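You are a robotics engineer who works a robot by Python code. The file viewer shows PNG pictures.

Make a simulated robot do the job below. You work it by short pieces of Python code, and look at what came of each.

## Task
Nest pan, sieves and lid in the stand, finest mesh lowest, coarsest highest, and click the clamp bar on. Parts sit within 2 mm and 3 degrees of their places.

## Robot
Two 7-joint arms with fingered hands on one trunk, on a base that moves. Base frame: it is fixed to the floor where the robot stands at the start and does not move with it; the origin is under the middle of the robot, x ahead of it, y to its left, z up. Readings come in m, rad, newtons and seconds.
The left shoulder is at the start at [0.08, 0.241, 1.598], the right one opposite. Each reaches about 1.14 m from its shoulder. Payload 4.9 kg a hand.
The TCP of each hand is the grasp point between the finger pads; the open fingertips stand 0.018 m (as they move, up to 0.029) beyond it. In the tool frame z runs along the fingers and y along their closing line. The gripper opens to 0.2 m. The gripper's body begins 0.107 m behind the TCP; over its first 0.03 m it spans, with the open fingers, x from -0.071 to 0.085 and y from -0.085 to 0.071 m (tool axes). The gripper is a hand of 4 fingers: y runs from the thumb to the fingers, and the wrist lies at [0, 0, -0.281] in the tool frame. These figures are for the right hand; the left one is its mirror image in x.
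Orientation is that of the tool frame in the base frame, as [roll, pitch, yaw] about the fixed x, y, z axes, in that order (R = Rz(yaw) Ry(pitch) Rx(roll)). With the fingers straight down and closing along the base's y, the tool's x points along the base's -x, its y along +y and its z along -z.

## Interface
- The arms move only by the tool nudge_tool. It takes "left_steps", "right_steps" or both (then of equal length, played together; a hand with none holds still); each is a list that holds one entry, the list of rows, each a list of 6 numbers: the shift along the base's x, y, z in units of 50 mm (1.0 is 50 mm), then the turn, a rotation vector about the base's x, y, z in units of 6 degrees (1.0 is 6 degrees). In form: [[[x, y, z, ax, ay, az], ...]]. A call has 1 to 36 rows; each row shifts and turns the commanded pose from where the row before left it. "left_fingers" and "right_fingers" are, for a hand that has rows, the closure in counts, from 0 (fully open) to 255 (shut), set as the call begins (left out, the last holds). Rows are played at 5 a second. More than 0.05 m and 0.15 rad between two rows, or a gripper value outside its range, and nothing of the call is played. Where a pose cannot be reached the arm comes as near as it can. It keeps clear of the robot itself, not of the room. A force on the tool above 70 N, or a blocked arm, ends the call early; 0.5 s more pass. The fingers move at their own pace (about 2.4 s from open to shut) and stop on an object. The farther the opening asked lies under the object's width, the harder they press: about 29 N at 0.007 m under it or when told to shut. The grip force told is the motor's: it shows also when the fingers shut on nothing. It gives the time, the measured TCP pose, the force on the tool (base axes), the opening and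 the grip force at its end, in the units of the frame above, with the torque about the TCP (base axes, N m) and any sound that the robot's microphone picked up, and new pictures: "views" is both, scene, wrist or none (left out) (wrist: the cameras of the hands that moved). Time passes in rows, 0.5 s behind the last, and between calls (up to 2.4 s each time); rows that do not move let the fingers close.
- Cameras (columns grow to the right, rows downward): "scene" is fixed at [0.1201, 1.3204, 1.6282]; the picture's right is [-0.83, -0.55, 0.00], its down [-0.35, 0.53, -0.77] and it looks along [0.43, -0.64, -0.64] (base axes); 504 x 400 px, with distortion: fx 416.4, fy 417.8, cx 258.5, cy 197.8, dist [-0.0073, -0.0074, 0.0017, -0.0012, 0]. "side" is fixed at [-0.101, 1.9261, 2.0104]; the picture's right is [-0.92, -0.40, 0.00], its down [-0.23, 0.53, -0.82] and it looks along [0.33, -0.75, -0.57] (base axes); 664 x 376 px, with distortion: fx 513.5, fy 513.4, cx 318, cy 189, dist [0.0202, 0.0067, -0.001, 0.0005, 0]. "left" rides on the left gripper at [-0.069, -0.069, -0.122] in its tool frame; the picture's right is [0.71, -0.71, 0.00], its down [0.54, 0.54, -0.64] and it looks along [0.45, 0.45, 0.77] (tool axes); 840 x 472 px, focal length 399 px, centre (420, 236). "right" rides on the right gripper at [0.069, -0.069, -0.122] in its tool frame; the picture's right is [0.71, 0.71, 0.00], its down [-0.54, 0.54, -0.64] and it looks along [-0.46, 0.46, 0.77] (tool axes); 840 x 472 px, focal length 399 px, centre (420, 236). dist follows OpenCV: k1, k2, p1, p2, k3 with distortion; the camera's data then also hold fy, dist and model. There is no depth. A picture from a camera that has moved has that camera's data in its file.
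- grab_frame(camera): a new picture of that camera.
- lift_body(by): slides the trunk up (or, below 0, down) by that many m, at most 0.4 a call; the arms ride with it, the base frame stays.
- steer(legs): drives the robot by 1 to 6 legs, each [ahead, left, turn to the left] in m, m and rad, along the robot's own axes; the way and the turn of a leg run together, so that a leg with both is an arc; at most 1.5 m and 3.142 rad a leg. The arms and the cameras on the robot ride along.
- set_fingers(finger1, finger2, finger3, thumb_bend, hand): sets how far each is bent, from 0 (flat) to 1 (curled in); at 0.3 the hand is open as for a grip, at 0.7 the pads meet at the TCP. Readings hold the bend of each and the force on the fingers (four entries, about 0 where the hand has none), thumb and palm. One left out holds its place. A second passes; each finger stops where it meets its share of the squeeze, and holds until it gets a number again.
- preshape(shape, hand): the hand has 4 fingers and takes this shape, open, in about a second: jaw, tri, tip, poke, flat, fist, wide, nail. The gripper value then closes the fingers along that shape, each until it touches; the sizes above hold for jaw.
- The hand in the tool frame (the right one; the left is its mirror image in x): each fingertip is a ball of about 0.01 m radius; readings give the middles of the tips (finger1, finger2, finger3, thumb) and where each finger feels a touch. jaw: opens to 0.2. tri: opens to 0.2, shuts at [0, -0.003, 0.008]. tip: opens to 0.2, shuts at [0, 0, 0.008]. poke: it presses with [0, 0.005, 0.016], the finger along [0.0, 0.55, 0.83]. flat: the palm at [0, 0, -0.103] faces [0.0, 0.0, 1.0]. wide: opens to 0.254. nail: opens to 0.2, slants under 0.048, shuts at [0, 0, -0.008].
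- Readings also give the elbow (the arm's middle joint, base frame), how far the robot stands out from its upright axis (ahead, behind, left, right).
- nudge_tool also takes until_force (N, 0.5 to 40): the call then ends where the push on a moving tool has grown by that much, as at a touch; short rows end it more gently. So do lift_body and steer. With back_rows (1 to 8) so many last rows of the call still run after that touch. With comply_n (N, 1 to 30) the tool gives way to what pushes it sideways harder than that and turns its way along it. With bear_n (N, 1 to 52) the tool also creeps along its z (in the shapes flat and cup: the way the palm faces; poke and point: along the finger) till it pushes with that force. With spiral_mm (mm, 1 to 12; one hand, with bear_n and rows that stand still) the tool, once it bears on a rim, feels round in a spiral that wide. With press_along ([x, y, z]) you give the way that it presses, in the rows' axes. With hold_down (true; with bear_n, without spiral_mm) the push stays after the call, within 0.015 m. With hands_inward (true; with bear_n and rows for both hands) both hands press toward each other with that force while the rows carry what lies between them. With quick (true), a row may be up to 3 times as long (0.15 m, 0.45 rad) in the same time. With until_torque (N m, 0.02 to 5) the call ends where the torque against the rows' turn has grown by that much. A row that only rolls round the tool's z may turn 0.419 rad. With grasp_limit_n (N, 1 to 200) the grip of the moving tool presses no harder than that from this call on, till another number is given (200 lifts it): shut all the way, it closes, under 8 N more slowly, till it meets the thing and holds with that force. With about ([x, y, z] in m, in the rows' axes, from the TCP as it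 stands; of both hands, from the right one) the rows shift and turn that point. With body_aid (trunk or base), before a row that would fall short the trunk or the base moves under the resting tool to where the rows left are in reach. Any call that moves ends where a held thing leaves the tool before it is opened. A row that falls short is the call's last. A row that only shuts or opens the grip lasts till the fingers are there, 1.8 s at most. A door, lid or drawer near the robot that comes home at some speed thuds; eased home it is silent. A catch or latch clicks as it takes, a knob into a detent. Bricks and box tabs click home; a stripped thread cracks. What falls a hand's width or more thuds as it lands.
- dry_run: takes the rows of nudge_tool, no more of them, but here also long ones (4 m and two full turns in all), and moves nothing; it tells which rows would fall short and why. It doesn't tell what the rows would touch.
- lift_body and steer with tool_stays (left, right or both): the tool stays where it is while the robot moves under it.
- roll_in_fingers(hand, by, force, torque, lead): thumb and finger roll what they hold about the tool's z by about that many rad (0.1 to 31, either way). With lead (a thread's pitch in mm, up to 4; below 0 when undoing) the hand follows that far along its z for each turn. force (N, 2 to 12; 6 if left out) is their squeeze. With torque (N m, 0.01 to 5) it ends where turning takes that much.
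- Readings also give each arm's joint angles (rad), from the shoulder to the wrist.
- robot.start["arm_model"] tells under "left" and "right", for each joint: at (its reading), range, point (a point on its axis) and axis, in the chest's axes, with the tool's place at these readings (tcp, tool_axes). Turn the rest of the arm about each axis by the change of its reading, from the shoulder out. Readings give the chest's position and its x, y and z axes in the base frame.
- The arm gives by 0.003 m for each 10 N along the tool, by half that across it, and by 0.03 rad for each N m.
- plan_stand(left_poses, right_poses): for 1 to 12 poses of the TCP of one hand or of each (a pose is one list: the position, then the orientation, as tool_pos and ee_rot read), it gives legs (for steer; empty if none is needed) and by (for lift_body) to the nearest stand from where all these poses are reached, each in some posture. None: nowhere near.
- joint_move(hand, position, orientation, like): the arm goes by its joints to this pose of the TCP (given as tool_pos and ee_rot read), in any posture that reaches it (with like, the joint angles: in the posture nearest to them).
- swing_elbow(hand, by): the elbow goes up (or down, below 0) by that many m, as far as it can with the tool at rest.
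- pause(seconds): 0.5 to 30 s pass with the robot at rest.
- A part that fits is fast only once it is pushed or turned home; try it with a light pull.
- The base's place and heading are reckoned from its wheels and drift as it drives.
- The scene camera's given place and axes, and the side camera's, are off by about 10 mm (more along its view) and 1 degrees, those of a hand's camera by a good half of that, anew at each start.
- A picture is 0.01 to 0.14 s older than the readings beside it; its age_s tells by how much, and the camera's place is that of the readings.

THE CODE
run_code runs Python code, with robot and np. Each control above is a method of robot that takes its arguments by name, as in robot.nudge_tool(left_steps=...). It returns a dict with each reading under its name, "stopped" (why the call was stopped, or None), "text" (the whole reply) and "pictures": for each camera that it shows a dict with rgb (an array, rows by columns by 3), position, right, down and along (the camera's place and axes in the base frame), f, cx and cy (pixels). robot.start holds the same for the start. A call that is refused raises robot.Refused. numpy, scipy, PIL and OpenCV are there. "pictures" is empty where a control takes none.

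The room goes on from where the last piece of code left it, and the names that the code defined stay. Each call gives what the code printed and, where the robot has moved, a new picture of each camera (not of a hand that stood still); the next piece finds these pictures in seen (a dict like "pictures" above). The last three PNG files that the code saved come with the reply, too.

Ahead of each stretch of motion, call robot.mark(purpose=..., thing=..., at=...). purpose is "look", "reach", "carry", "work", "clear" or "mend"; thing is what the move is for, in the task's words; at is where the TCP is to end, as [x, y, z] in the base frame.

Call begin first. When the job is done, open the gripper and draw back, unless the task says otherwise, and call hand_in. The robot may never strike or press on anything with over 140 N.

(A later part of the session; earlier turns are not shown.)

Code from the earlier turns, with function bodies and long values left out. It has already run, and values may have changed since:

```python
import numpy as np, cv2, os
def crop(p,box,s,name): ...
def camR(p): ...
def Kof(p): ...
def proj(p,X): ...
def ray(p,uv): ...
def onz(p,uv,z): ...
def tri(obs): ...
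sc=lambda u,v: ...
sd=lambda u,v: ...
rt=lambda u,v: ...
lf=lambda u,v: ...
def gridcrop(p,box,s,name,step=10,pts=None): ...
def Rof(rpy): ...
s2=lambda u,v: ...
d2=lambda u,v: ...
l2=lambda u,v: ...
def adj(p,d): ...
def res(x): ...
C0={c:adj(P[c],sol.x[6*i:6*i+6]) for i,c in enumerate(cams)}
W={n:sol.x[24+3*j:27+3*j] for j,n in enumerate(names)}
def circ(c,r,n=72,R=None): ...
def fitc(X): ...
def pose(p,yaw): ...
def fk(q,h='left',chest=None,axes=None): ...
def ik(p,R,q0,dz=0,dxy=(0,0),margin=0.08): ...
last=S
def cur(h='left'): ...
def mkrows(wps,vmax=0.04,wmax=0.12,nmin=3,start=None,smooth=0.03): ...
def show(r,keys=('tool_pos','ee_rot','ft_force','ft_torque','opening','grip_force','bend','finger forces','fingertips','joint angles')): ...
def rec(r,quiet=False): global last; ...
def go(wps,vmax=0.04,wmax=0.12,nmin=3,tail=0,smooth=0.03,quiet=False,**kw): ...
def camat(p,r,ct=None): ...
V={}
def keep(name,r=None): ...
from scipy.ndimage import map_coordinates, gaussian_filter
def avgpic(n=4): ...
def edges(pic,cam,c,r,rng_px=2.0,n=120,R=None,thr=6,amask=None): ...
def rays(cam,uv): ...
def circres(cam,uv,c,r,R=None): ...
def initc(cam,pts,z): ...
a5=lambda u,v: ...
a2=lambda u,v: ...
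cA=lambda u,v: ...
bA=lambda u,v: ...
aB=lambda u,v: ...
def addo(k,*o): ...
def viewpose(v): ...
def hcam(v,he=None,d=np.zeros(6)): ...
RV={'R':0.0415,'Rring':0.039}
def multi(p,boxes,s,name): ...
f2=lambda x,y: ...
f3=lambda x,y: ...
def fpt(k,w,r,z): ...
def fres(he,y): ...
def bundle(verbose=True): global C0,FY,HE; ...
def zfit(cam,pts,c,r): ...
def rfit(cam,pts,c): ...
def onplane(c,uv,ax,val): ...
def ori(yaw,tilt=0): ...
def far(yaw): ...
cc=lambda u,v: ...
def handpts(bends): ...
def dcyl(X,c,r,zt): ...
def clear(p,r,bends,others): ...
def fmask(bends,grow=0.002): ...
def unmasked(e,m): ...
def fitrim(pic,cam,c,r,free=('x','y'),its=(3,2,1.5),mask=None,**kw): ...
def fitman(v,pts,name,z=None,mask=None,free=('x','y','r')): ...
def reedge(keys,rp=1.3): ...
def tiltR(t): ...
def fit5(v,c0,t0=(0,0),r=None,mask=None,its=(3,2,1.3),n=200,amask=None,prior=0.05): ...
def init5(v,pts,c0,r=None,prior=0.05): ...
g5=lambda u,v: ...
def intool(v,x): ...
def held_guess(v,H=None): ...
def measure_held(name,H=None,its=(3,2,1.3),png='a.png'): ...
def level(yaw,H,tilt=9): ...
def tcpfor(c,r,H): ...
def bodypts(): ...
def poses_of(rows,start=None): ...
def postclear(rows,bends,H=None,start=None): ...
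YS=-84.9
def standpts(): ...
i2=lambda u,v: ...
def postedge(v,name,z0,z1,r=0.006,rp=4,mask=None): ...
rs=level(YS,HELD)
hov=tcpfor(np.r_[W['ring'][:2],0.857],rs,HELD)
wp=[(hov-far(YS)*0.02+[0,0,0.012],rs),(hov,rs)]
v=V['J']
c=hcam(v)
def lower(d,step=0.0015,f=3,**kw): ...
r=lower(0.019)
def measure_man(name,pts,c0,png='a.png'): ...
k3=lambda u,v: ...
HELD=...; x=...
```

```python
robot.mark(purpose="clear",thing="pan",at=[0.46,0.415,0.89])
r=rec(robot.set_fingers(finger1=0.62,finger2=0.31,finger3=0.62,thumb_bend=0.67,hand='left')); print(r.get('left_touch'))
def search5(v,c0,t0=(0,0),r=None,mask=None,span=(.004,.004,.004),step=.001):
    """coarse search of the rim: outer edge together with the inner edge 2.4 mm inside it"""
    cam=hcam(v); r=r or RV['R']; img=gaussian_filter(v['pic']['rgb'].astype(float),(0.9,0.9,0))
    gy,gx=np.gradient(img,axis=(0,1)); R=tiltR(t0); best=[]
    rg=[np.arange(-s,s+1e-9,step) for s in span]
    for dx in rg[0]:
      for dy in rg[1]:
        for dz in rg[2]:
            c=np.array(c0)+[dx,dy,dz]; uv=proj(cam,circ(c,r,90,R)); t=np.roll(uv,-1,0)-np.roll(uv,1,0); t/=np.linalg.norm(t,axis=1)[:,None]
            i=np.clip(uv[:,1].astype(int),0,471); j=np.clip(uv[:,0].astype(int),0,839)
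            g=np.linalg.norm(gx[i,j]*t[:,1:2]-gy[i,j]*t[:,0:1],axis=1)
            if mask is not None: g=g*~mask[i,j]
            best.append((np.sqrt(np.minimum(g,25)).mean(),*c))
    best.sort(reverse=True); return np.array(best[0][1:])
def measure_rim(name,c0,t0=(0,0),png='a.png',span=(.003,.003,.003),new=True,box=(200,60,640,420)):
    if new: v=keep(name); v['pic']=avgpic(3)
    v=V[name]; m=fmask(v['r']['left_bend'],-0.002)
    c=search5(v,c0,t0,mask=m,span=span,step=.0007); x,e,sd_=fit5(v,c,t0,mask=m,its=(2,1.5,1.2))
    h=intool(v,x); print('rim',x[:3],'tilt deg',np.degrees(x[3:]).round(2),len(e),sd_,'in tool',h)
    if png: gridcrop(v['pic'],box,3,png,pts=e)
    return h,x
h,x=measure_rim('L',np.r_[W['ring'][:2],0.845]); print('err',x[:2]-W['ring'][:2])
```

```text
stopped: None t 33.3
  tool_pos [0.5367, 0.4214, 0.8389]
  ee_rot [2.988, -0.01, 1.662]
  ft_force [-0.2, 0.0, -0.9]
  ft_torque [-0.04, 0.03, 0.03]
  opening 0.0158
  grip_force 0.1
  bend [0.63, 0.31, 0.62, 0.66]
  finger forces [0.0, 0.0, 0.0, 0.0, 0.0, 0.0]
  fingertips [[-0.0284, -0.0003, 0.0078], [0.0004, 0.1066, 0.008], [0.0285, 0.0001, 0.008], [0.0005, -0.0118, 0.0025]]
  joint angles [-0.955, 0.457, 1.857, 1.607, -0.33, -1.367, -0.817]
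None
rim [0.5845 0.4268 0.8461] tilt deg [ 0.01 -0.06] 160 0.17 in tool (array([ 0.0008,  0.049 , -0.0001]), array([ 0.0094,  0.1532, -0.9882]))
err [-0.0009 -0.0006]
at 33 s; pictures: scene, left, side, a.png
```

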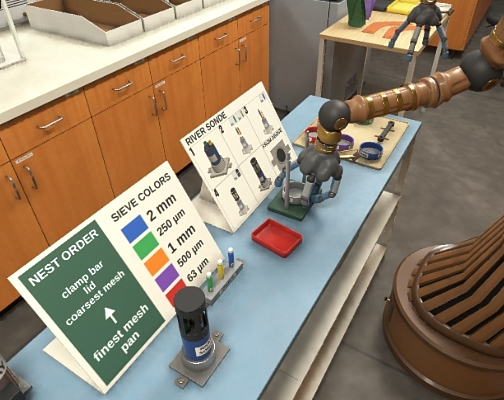

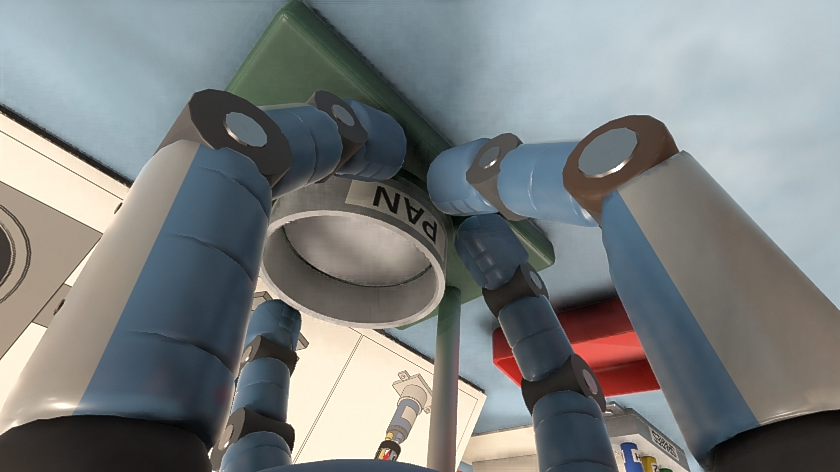

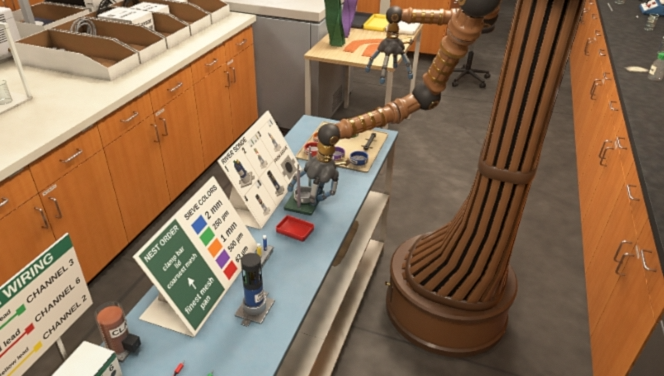

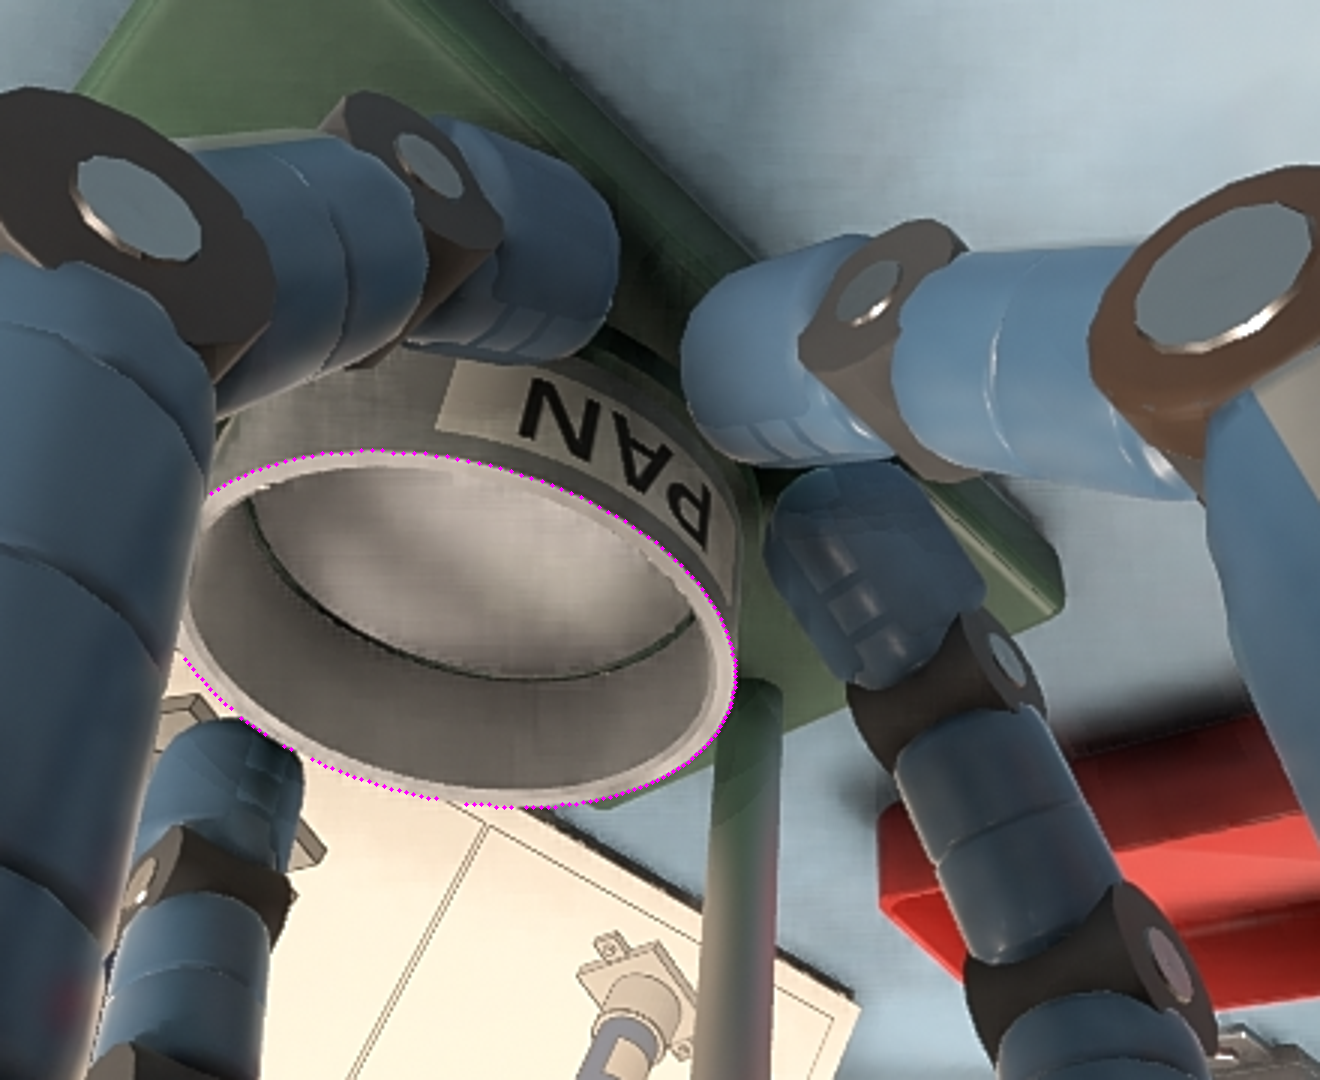

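```python
STACK=[x[:3].copy()]
BV=[.62,.31,.62,.67]; TILT=7
for name,others in [('red',['green','purple','orange','blue','bar','lid']),('green',['purple','orange','blue','bar','lid']),('purple',['orange','blue','bar','lid']),('orange',['blue','bar','lid']),('blue',['bar','lid'])]:
    out=[]
    for yaw in range(-260,60,10):
        p=W[name]-far(yaw)*0.0455; p[2]=0.828
        o=clear(p,ori(yaw,TILT),BV,others); k=min(o,key=o.get)
        if o[k]>0.002: out.append((yaw,k,round(float(o[k])*1000)))
    print(name,out)
```

```text
red [(-240, 'purple', 7), (-230, 'purple', 16), (-220, 'orange', 25), (-210, 'orange', 15), (-200, 'orange', 6)]
green [(-260, 'lid', 2), (-250, 'lid', 3), (-240, 'lid', 7), (-230, 'orange', 11), (-220, 'orange', 9), (-210, 'lid', 10), (-200, 'lid', 13), (-190, 'lid', 17), (-180, 'lid', 24), (-170, 'orange', 29), (-160, 'bar', 27), (-150, 'bar', 24), (-140, 'bar', 22), (-130, 'bar', 19), (-120, 'bar', 17), (-110, 'bar', 12), (-100, 'bar', 8), (-90, 'bar', 7), (-80, 'bar', 5), (-70, 'bar', 11), (-60, 'lid', 16), (-50, 'bar', 22), (-40, 'bar', 19), (-30, 'bar', 20), (-20, 'bar', 25), (-10, 'bar', 33), (0, 'bar', 44), (10, 'lid', 35), (20, 'lid', 26), (30, 'lid', 19), (40, 'lid', 14), (50, 'lid', 11)]
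purple [(-240, 'blue', 7), (-230, 'blue', 16), (-220, 'blue', 27), (-210, 'blue', 37), (-200, 'blue', 46), (-190, 'blue', 34), (-180, 'blue', 22), (-170, 'blue', 11), (-10, 'blue', 5), (0, 'blue', 16), (10, 'blue', 28), (20, 'orange', 28), (30, 'orange', 17), (40, 'orange', 10), (50, 'orange', 9)]
orange [(-260, 'lid', 22), (-250, 'lid', 31), (-240, 'lid', 41), (-230, 'lid', 32), (-220, 'lid', 23), (-210, 'lid', 14), (-200, 'lid', 8), (-190, 'lid', 6), (-180, 'lid', 6), (-170, 'lid', 6), (-160, 'lid', 6), (-150, 'lid', 6), (-140, 'lid', 10), (-130, 'lid', 17), (-120, 'lid', 26), (-110, 'lid', 36), (-100, 'lid', 38), (-90, 'lid', 28), (-80, 'lid', 19), (-70, 'lid', 11), (-60, 'lid', 4)]
blue [(-260, 'bar', 57), (-250, 'bar', 69), (-240, 'bar', 68), (-230, 'bar', 57), (-220, 'bar', 46), (-210, 'bar', 36), (-200, 'bar', 27), (-190, 'bar', 21), (-180, 'bar', 18), (-170, 'bar', 20), (-160, 'bar', 26), (-150, 'bar', 34), (-140, 'bar', 44), (-130, 'bar', 55), (-120, 'bar', 65), (-110, 'bar', 71), (-100, 'bar', 60), (-90, 'bar', 48), (-80, 'bar', 37), (-70, 'bar', 26), (-60, 'bar', 18), (-50, 'bar', 14), (-40, 'bar', 14), (-30, 'bar', 19), (-20, 'bar', 16), (-10, 'bar', 5), (10, 'bar', 4), (20, 'bar', 13), (30, 'bar', 20), (40, 'bar', 15), (50, 'bar', 13)]
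at 33 s; pictures: none, as the robot has not moved
```

```python
gridcrop(V['D']['pic'],(700,60,840,200),7,'a.png')
gridcrop(V['C']['pic'],(660,0,820,260),4,'b.png')
yaw=-213
pre=W['red']-far(yaw)*0.0455; pre[2]=0.864
p,r0=cur()
wpR=[(p+[0,0,0.04],None),(p-far(YS)*0.085+[0,-0.01,0.05],None),((0.48,0.25,0.89),ori(-110,7)),(pre+[-0.02,0.005,0.02],ori(yaw+8,7)),(pre,ori(yaw,7))]
rows=mkrows(wpR,vmax=0.04,wmax=0.135,smooth=0.02); print(len(rows),postclear(rows,BV))
print(robot.dry_run(left_steps=[rows])['text'])
# sign plane
s0=W['sign_far']; u=W['sign1']-s0; w=W['sign_top']-W['sign1']; Lu=np.linalg.norm(u); u=u/Lu; w=w-u*(w@u); Lw=np.linalg.norm(w); w/=Lw; nrm=np.cross(u,w)
def signclear(rows,bends,start=None):
    B=np.vstack([bodypts(),handpts(bends)]); best=(9,)
    for p,r in poses_of(rows,start):
        X=p+r.apply(B[:,:3])-s0; a=X@u; b=X@w
        d=np.sqrt((a-np.clip(a,0,Lu))**2+(b-np.clip(b,0,Lw))**2+(X@nrm)**2)-B[:,3]
        if d.min()<best[0]: best=(round(d.min(),4),p.round(3),B[d.argmin()].round(3))
    return best
print(signclear(rows+[[0,0,-.72,0,0,0]],BV))
```

```text
23 (np.float64(0.0065), 'post_far_top', array([0.459, 0.363, 0.889]), array([0.   , 0.107, 0.008, 0.012]))
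every row is in reach
left fingertips at the last pose, as now bent (base frame): [[0.703, 0.123, 0.855], [0.669, 0.019, 0.868], [0.751, 0.092, 0.855], [0.733, 0.118, 0.86]]
(np.float64(0.0279), array([0.727, 0.108, 0.828]), array([-0.069, -0.069, -0.122,  0.025]))
at 33 s; pictures: scene, side, a.png, b.png
```

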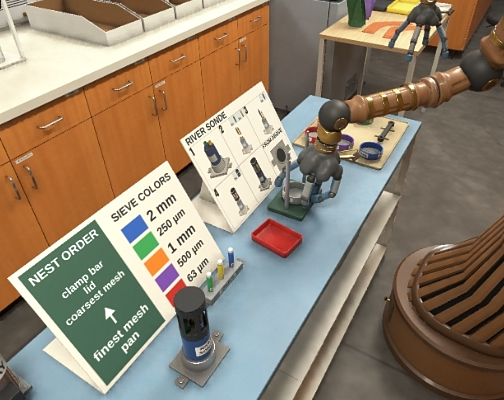

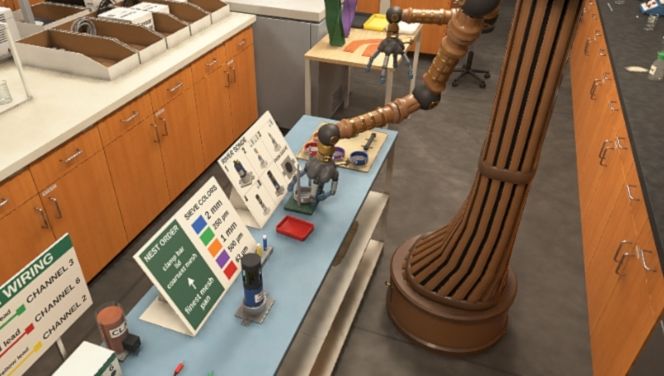

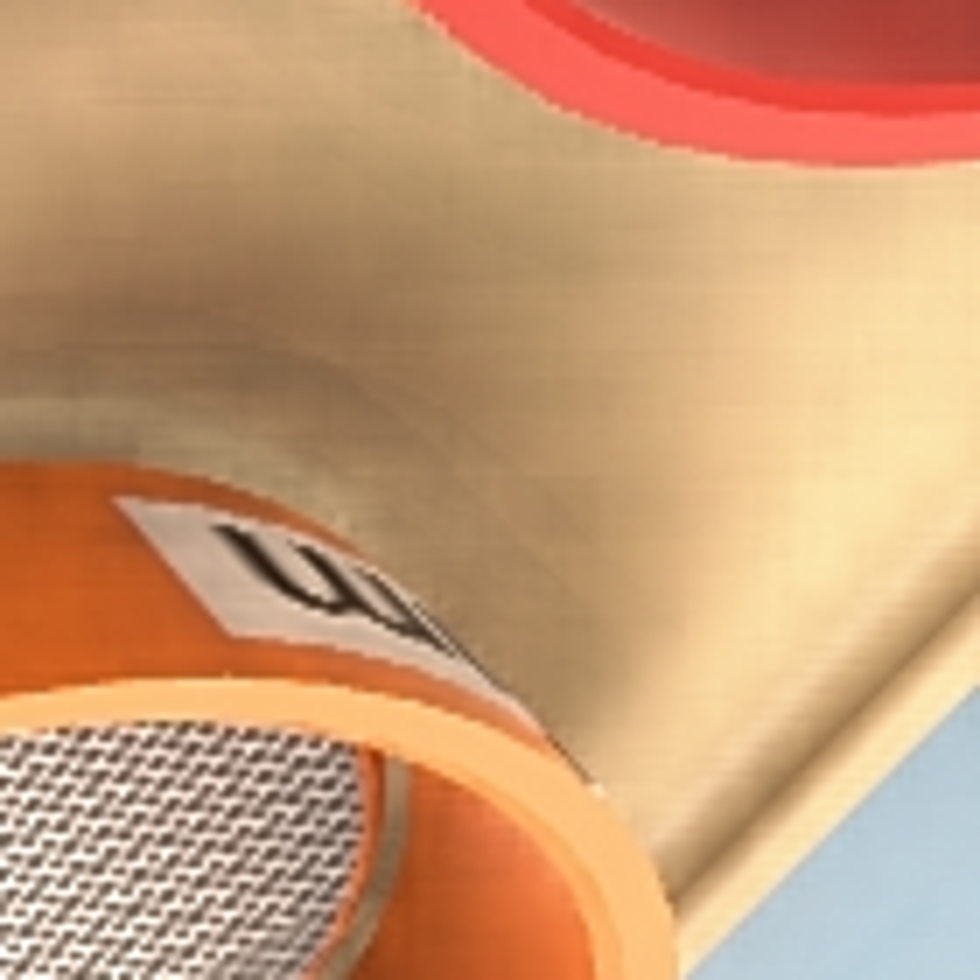

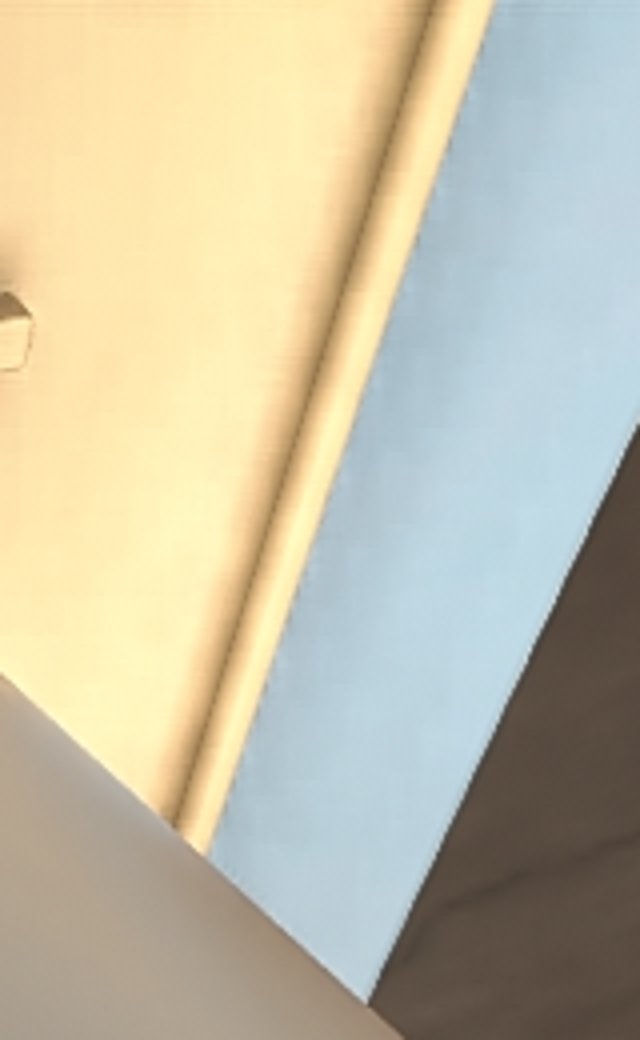

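```python
print(onz(C0['D'],(700+830/7,60+750/7),0.807),onz(C0['D'],(700+850/7,60+815/7),0.807))
yaw=-217
pre=W['red']-far(yaw)*0.0455; pre[2]=0.862
wpR=[(p+[0,0,0.04],None),(p-far(YS)*0.095+[0,-0.01,0.05],None),((0.455,0.27,0.89),ori(-110,7)),(pre+[-0.02,0.005,0.025],ori(yaw+8,7)),(pre,ori(yaw,7))]
rows=mkrows(wpR,vmax=0.04,wmax=0.135,smooth=0.02); print(len(rows),postclear(rows,BV),signclear(rows,BV))
print([ (q[0]-p).round(4) for q in poses_of(rows)[:13:3]])
robot.mark(purpose="reach",thing="63 µm sieve (red)",at=[float(pre[0]),float(pre[1]),0.828])
r=rec(robot.nudge_tool(left_steps=[rows+[[0.]*6]]))
h,x=measure_rim('M',W['red']); print(x[:3]-W['red'])
```

```text
[ 0.7643 -0.0124  0.807 ] [ 0.7696 -0.0167  0.807 ]
23 (np.float64(0.0128), 'post_far_top', array([0.537, 0.421, 0.852]), array([-0.05 ,  0.05 , -0.103,  0.   ])) (np.float64(0.0373), array([0.73 , 0.107, 0.862]), array([-0.069, -0.069, -0.122,  0.025]))
[array([0., 0., 0.]), array([0.    , 0.    , 0.0131]), array([-0.0051, -0.001 ,  0.0346]), array([-0.0375, -0.0073,  0.044 ]), array([-0.0758, -0.0149,  0.048 ])]
stopped: None t 39.2
  tool_pos [0.7296, 0.108, 0.8604]
  ee_rot [3.014, 0.005, -0.644]
  ft_force [-0.9, 0.5, 0.1]
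  ft_torque [-0.01, 0.01, -0.02]
  opening 0.0192
  grip_force 0.0
  bend [0.62, 0.31, 0.62, 0.67]
  finger forces [0.1, 0.0, 0.0, 0.0, 0.1, 0.1]
  fingertips [[-0.0291, -0.0007, 0.0081], [0.0004, 0.1066, 0.008], [0.0308, 0.0003, 0.0077], [-0.0001, -0.0173, 0.0078]]
  joint angles [-0.564, 0.686, 0.955, 0.867, -0.468, -1.436, -2.36]
  ["left joints allow a turn about the tool's z of: [0.698, -5.585]"]
rim [0.7031 0.0721 0.8332] tilt deg [-0.31 -0.16] 128 0.16 in tool (array([0.0012, 0.0407, 0.0322]), array([-0.009 ,  0.1247, -0.9921]))
[ 0.0006  0.0017 -0.001 ]
at 39 s; pictures: scene, left, side, a.png
```

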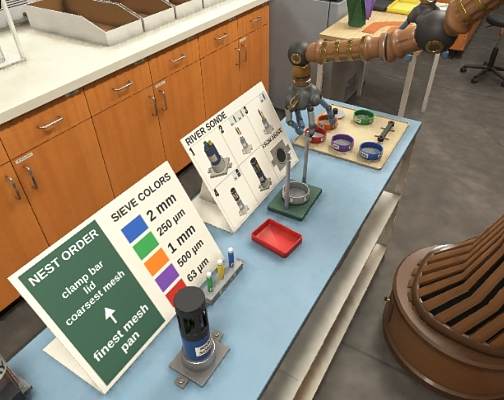

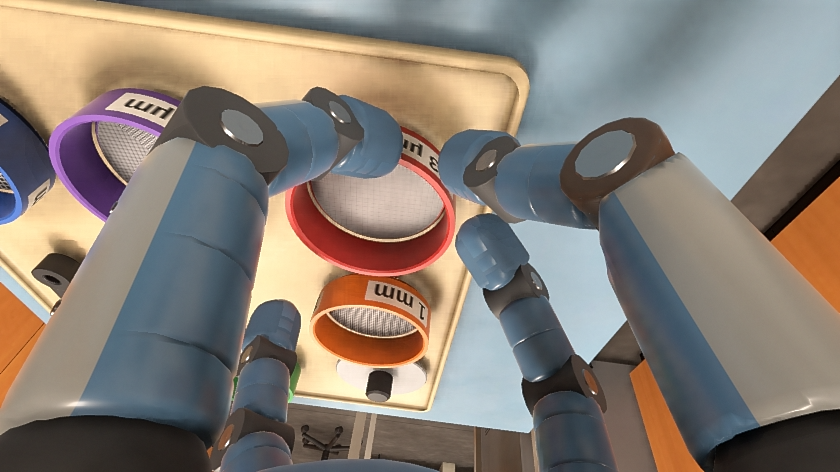

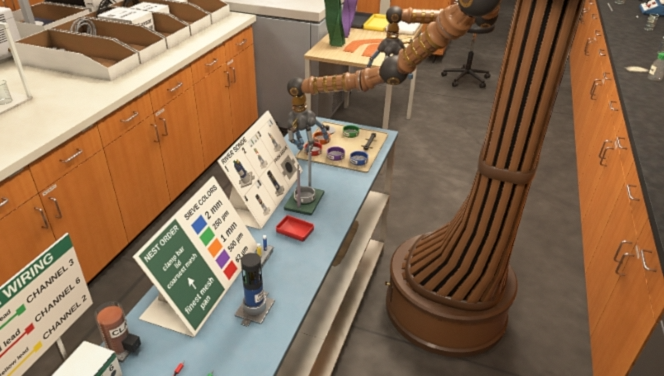

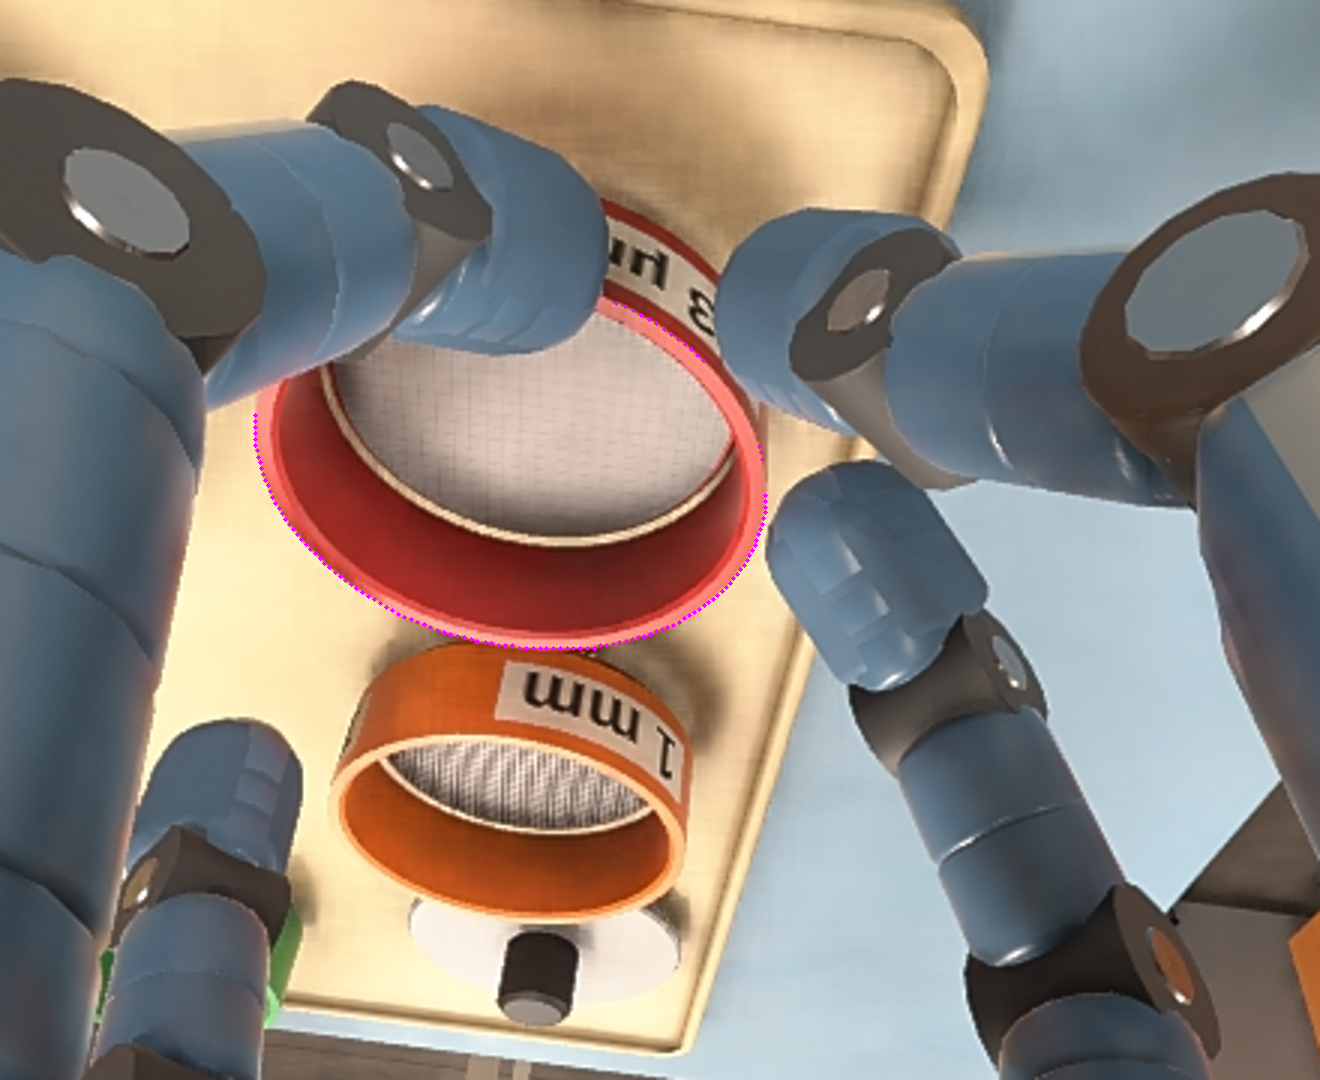

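```python
def goto_v(v,p,rot,via=(),**kw):
    """move to p,rot, reckoned from the fused pose of view v"""
    st=viewpose(v); vm=kw.pop('vmax',0.04); wm=kw.pop('wmax',0.12); sm=kw.pop('smooth',0.02); tail=kw.pop('tail',1); nmin=kw.pop('nmin',3)
    rows=mkrows(list(via)+[(p,rot)],vm,wm,nmin,start=st,smooth=sm)+[[0.]*6]*tail
    r=rec(robot.nudge_tool(left_steps=[rows],**kw)); print('  touch',r.get('left_touch')); return r
tgt=x[:3]-far(yaw)*0.0455+[0,0,-0.0058]
r=goto_v(V['M'],tgt,ori(yaw,7),vmax=0.008,until_force=4,tail=0)
h,x=measure_rim('N',x[:3])
```

```text
stopped: None t 41.2
  tool_pos [0.731, 0.107, 0.8293]
  ee_rot [3.022, 0.005, -0.645]
  ft_force [0.2, 0.2, -0.3]
  ft_torque [0.03, -0.01, -0.02]
  opening 0.0192
  grip_force 0.0
  bend [0.62, 0.31, 0.62, 0.67]
  finger forces [0.0, 0.0, 0.0, 0.0, 0.0, 0.1]
  fingertips [[-0.0291, -0.0007, 0.0081], [0.0004, 0.1066, 0.008], [0.0308, 0.0003, 0.0077], [-0.0001, -0.0173, 0.0078]]
  joint angles [-0.497, 0.705, 0.927, 0.721, -0.487, -1.332, -2.334]
  ["left joints allow a turn about the tool's z of: [0.698, -5.411]"]
  touch None
rim [0.7034 0.0717 0.8333] tilt deg [-0.06 -0.08] 172 0.17 in tool (array([-0.0003,  0.0456,  0.0008]), array([-0.0064,  0.1187, -0.9929]))
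at 41 s; pictures: scene, left, side, a.png
```

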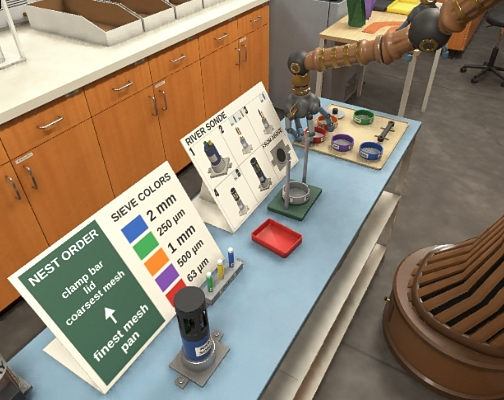

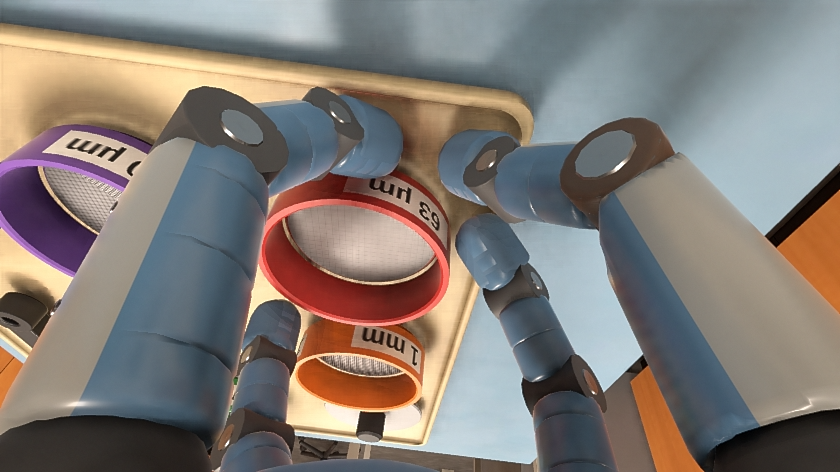

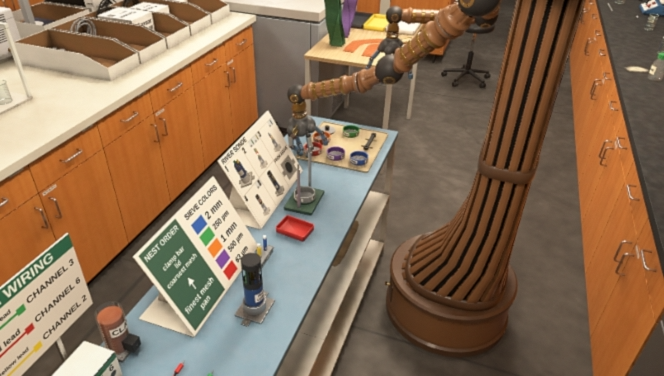

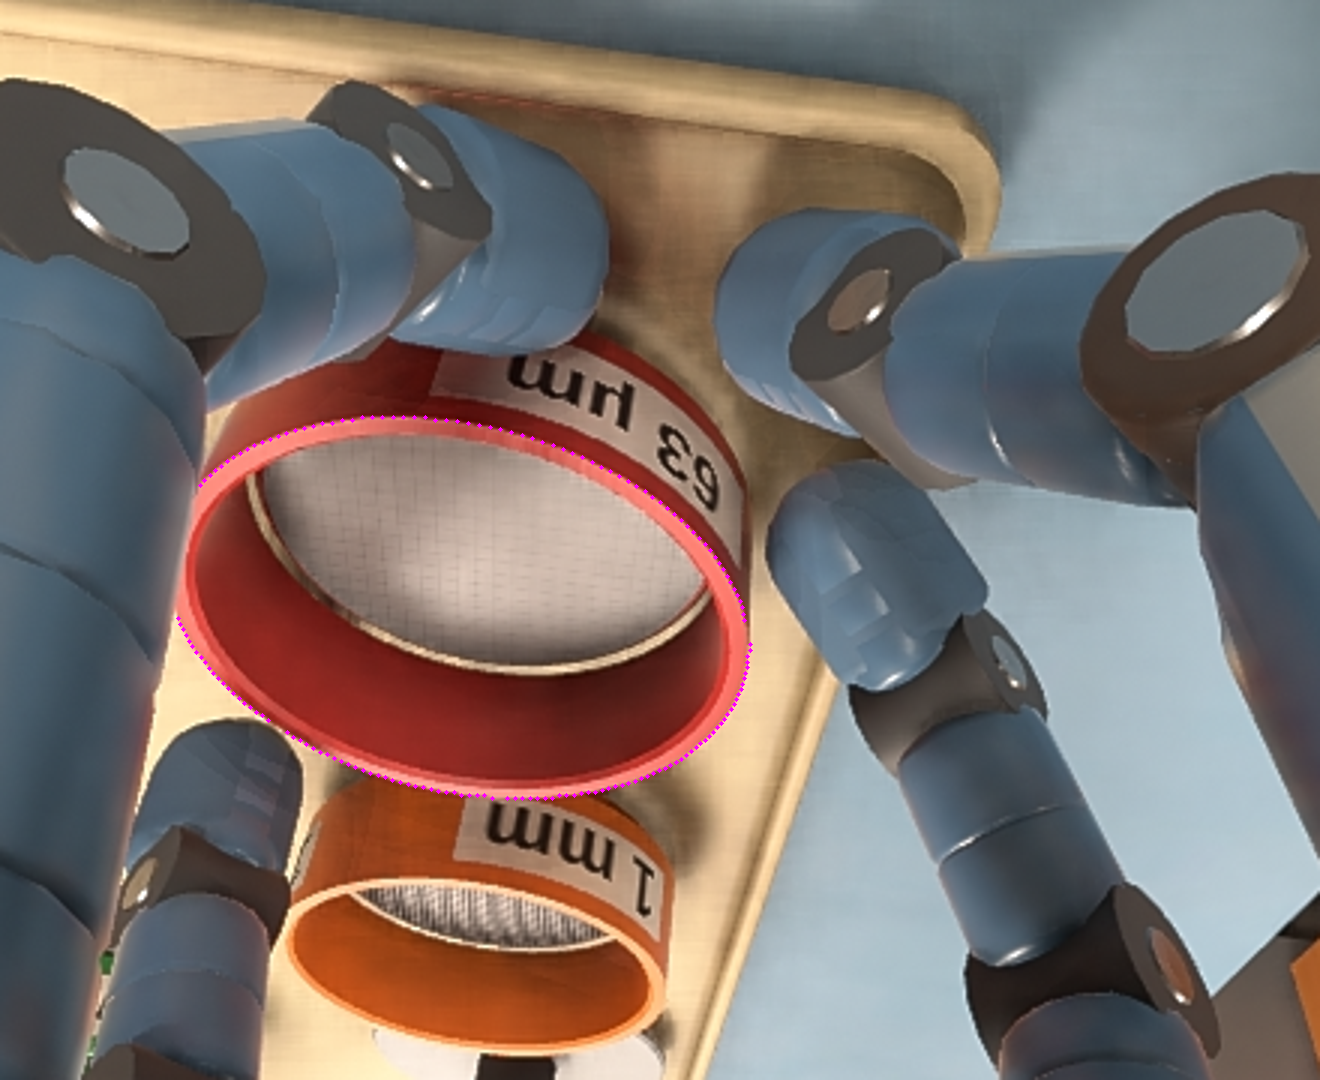

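```python
r=rec(robot.set_fingers(finger2=0.46,thumb_bend=0.715,hand='left')); print(r.get('left_touch'))
h,x=measure_rim('O',x[:3])
```

```text
stopped: None t 42.4
  tool_pos [0.7309, 0.1068, 0.8293]
  ee_rot [3.022, 0.005, -0.645]
  ft_force [0.4, -0.1, 1.0]
  ft_torque [-0.01, -0.03, 0.01]
  opening 0.0154
  grip_force 1.7
  bend [0.62, 0.38, 0.62, 0.72]
  finger forces [0.1, 1.6, 0.0, 0.0, 1.5, 0.0]
  fingertips [[-0.0291, -0.0007, 0.0081], [0.0, 0.0903, 0.0112], [0.0308, 0.0003, 0.0077], [-0.0002, -0.0084, 0.0073]]
  joint angles [-0.499, 0.703, 0.929, 0.723, -0.487, -1.332, -2.334]
[None, [-0.0011, 0.082, 0.0086], None, [0.0017, 0.0, 0.0076]]
rim [0.7053 0.0681 0.8296] tilt deg [ 0.12 -1.89] 129 0.24 in tool (array([0.0034, 0.0466, 0.0046]), array([-0.0295,  0.14  , -0.9897]))
at 42 s; pictures: scene, left, side, a.png
```

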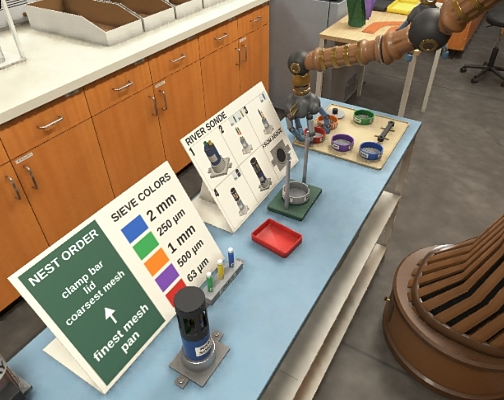

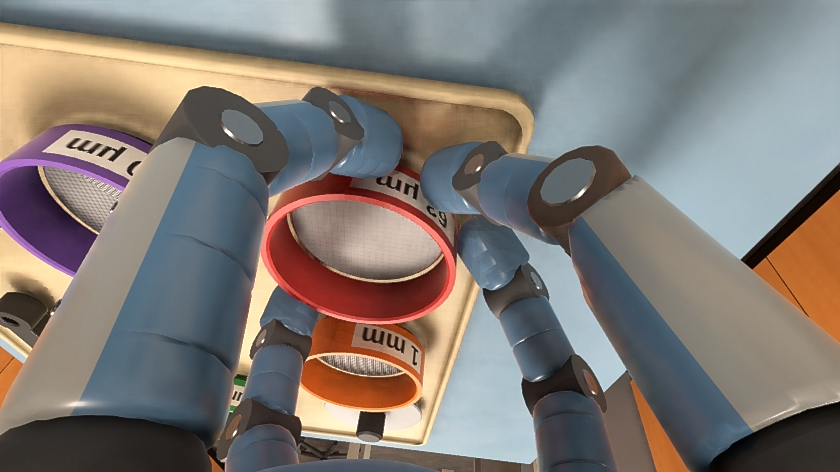

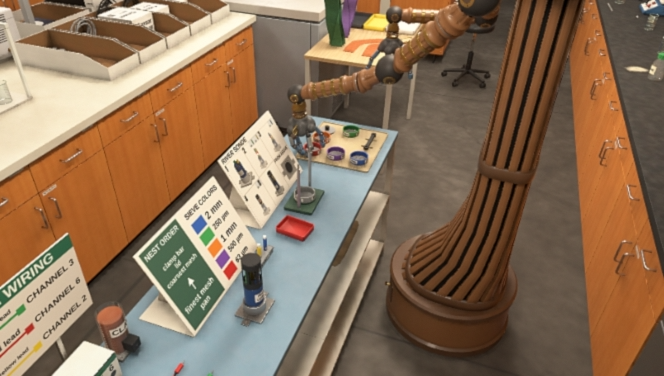

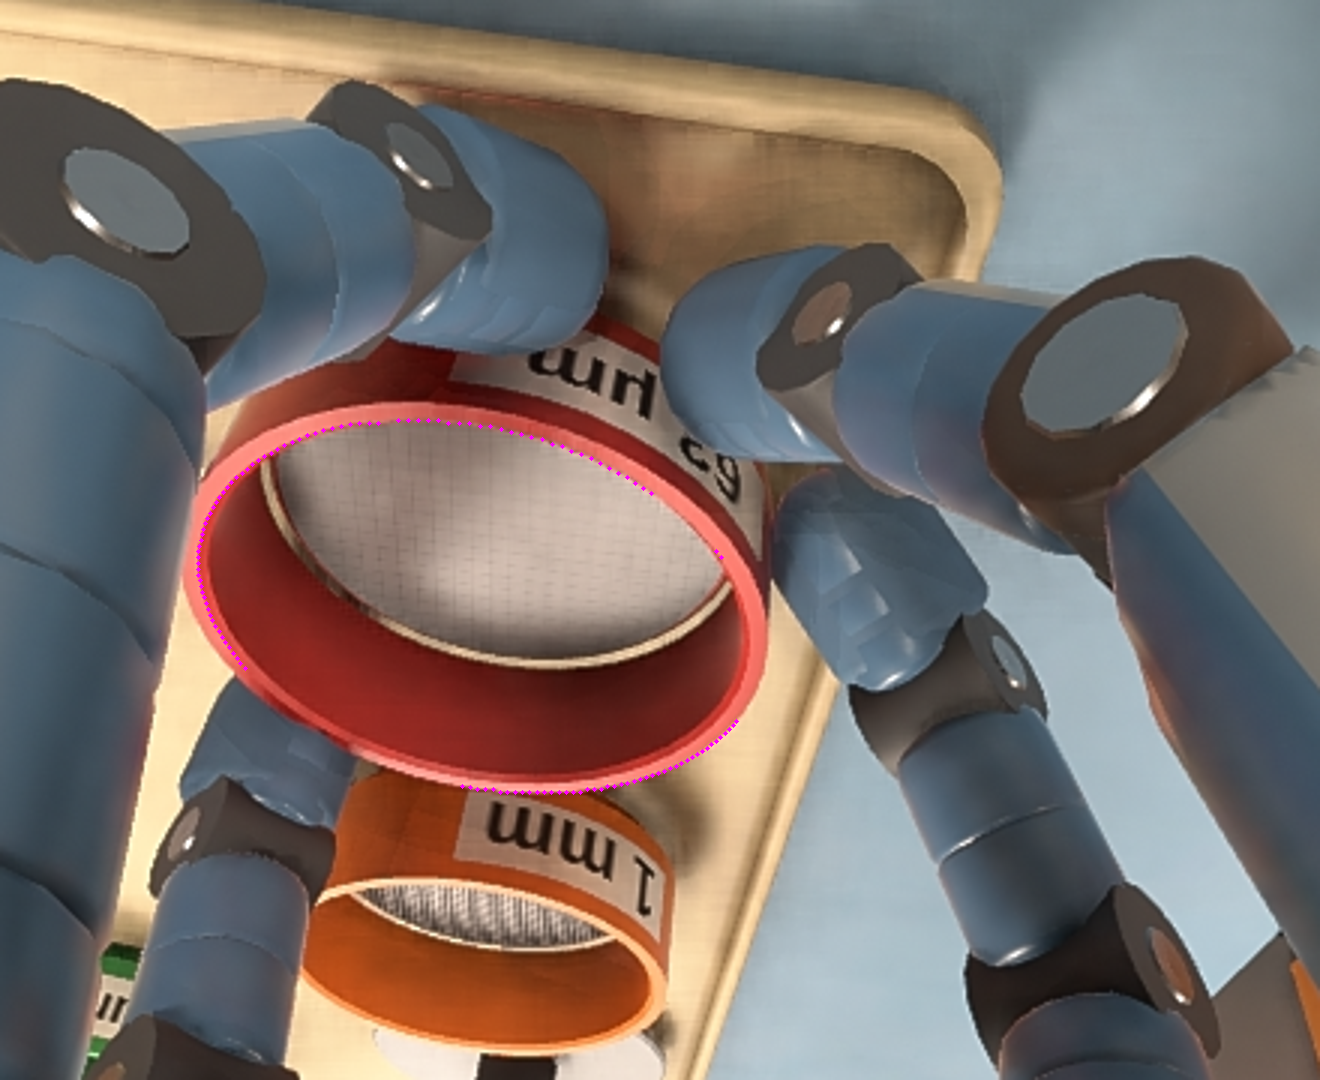

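```python
r=rec(robot.set_fingers(finger2=0.46,thumb_bend=0.745,hand='left')); print(r.get('left_touch'))
def guess_from_touch(r,tilt):
    t=r['left_touch']; a=np.array(t[3]); b=np.array(t[1]); yc=(a[1]+b[1])/2
    return np.array([0.0005,yc,0.0008-(yc-0.0456)*0.3]),np.array([0,np.sin(np.radians(tilt)),-np.cos(np.radians(tilt))])
def measure_grip(name,H,span=(.003,.003,.003)):
    v=keep(name); v['pic']=avgpic(3); c0,t0=held_guess(v,H)
    return measure_rim(name,c0,t0,new=False,span=span)
HELD,x=measure_grip('P',guess_from_touch(r,8))
```

```text
stopped: None t 43.3
  tool_pos [0.7309, 0.1068, 0.8293]
  ee_rot [3.022, 0.005, -0.645]
  ft_force [0.1, 0.1, -1.0]
  ft_torque [0.03, -0.02, 0.04]
  opening 0.0147
  grip_force 7.2
  bend [0.62, 0.36, 0.62, 0.75]
  finger forces [0.0, 7.3, 0.0, 0.1, 7.5, 0.0]
  fingertips [[-0.0291, -0.0007, 0.0081], [-0.0007, 0.0923, 0.011], [0.0308, 0.0003, 0.0077], [-0.0011, -0.0019, 0.0031]]
  joint angles [-0.499, 0.703, 0.927, 0.723, -0.487, -1.332, -2.332]
[None, [-0.0011, 0.0869, 0.0058], None, [0.0009, 0.0052, 0.0047]]
rim [0.7027 0.0708 0.8368] tilt deg [ 1.76 -1.94] 138 0.17 in tool (array([-0.0004,  0.0469, -0.0026]), array([-0.0132,  0.1629, -0.9866]))
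at 43 s; pictures: scene, side, a.png
```

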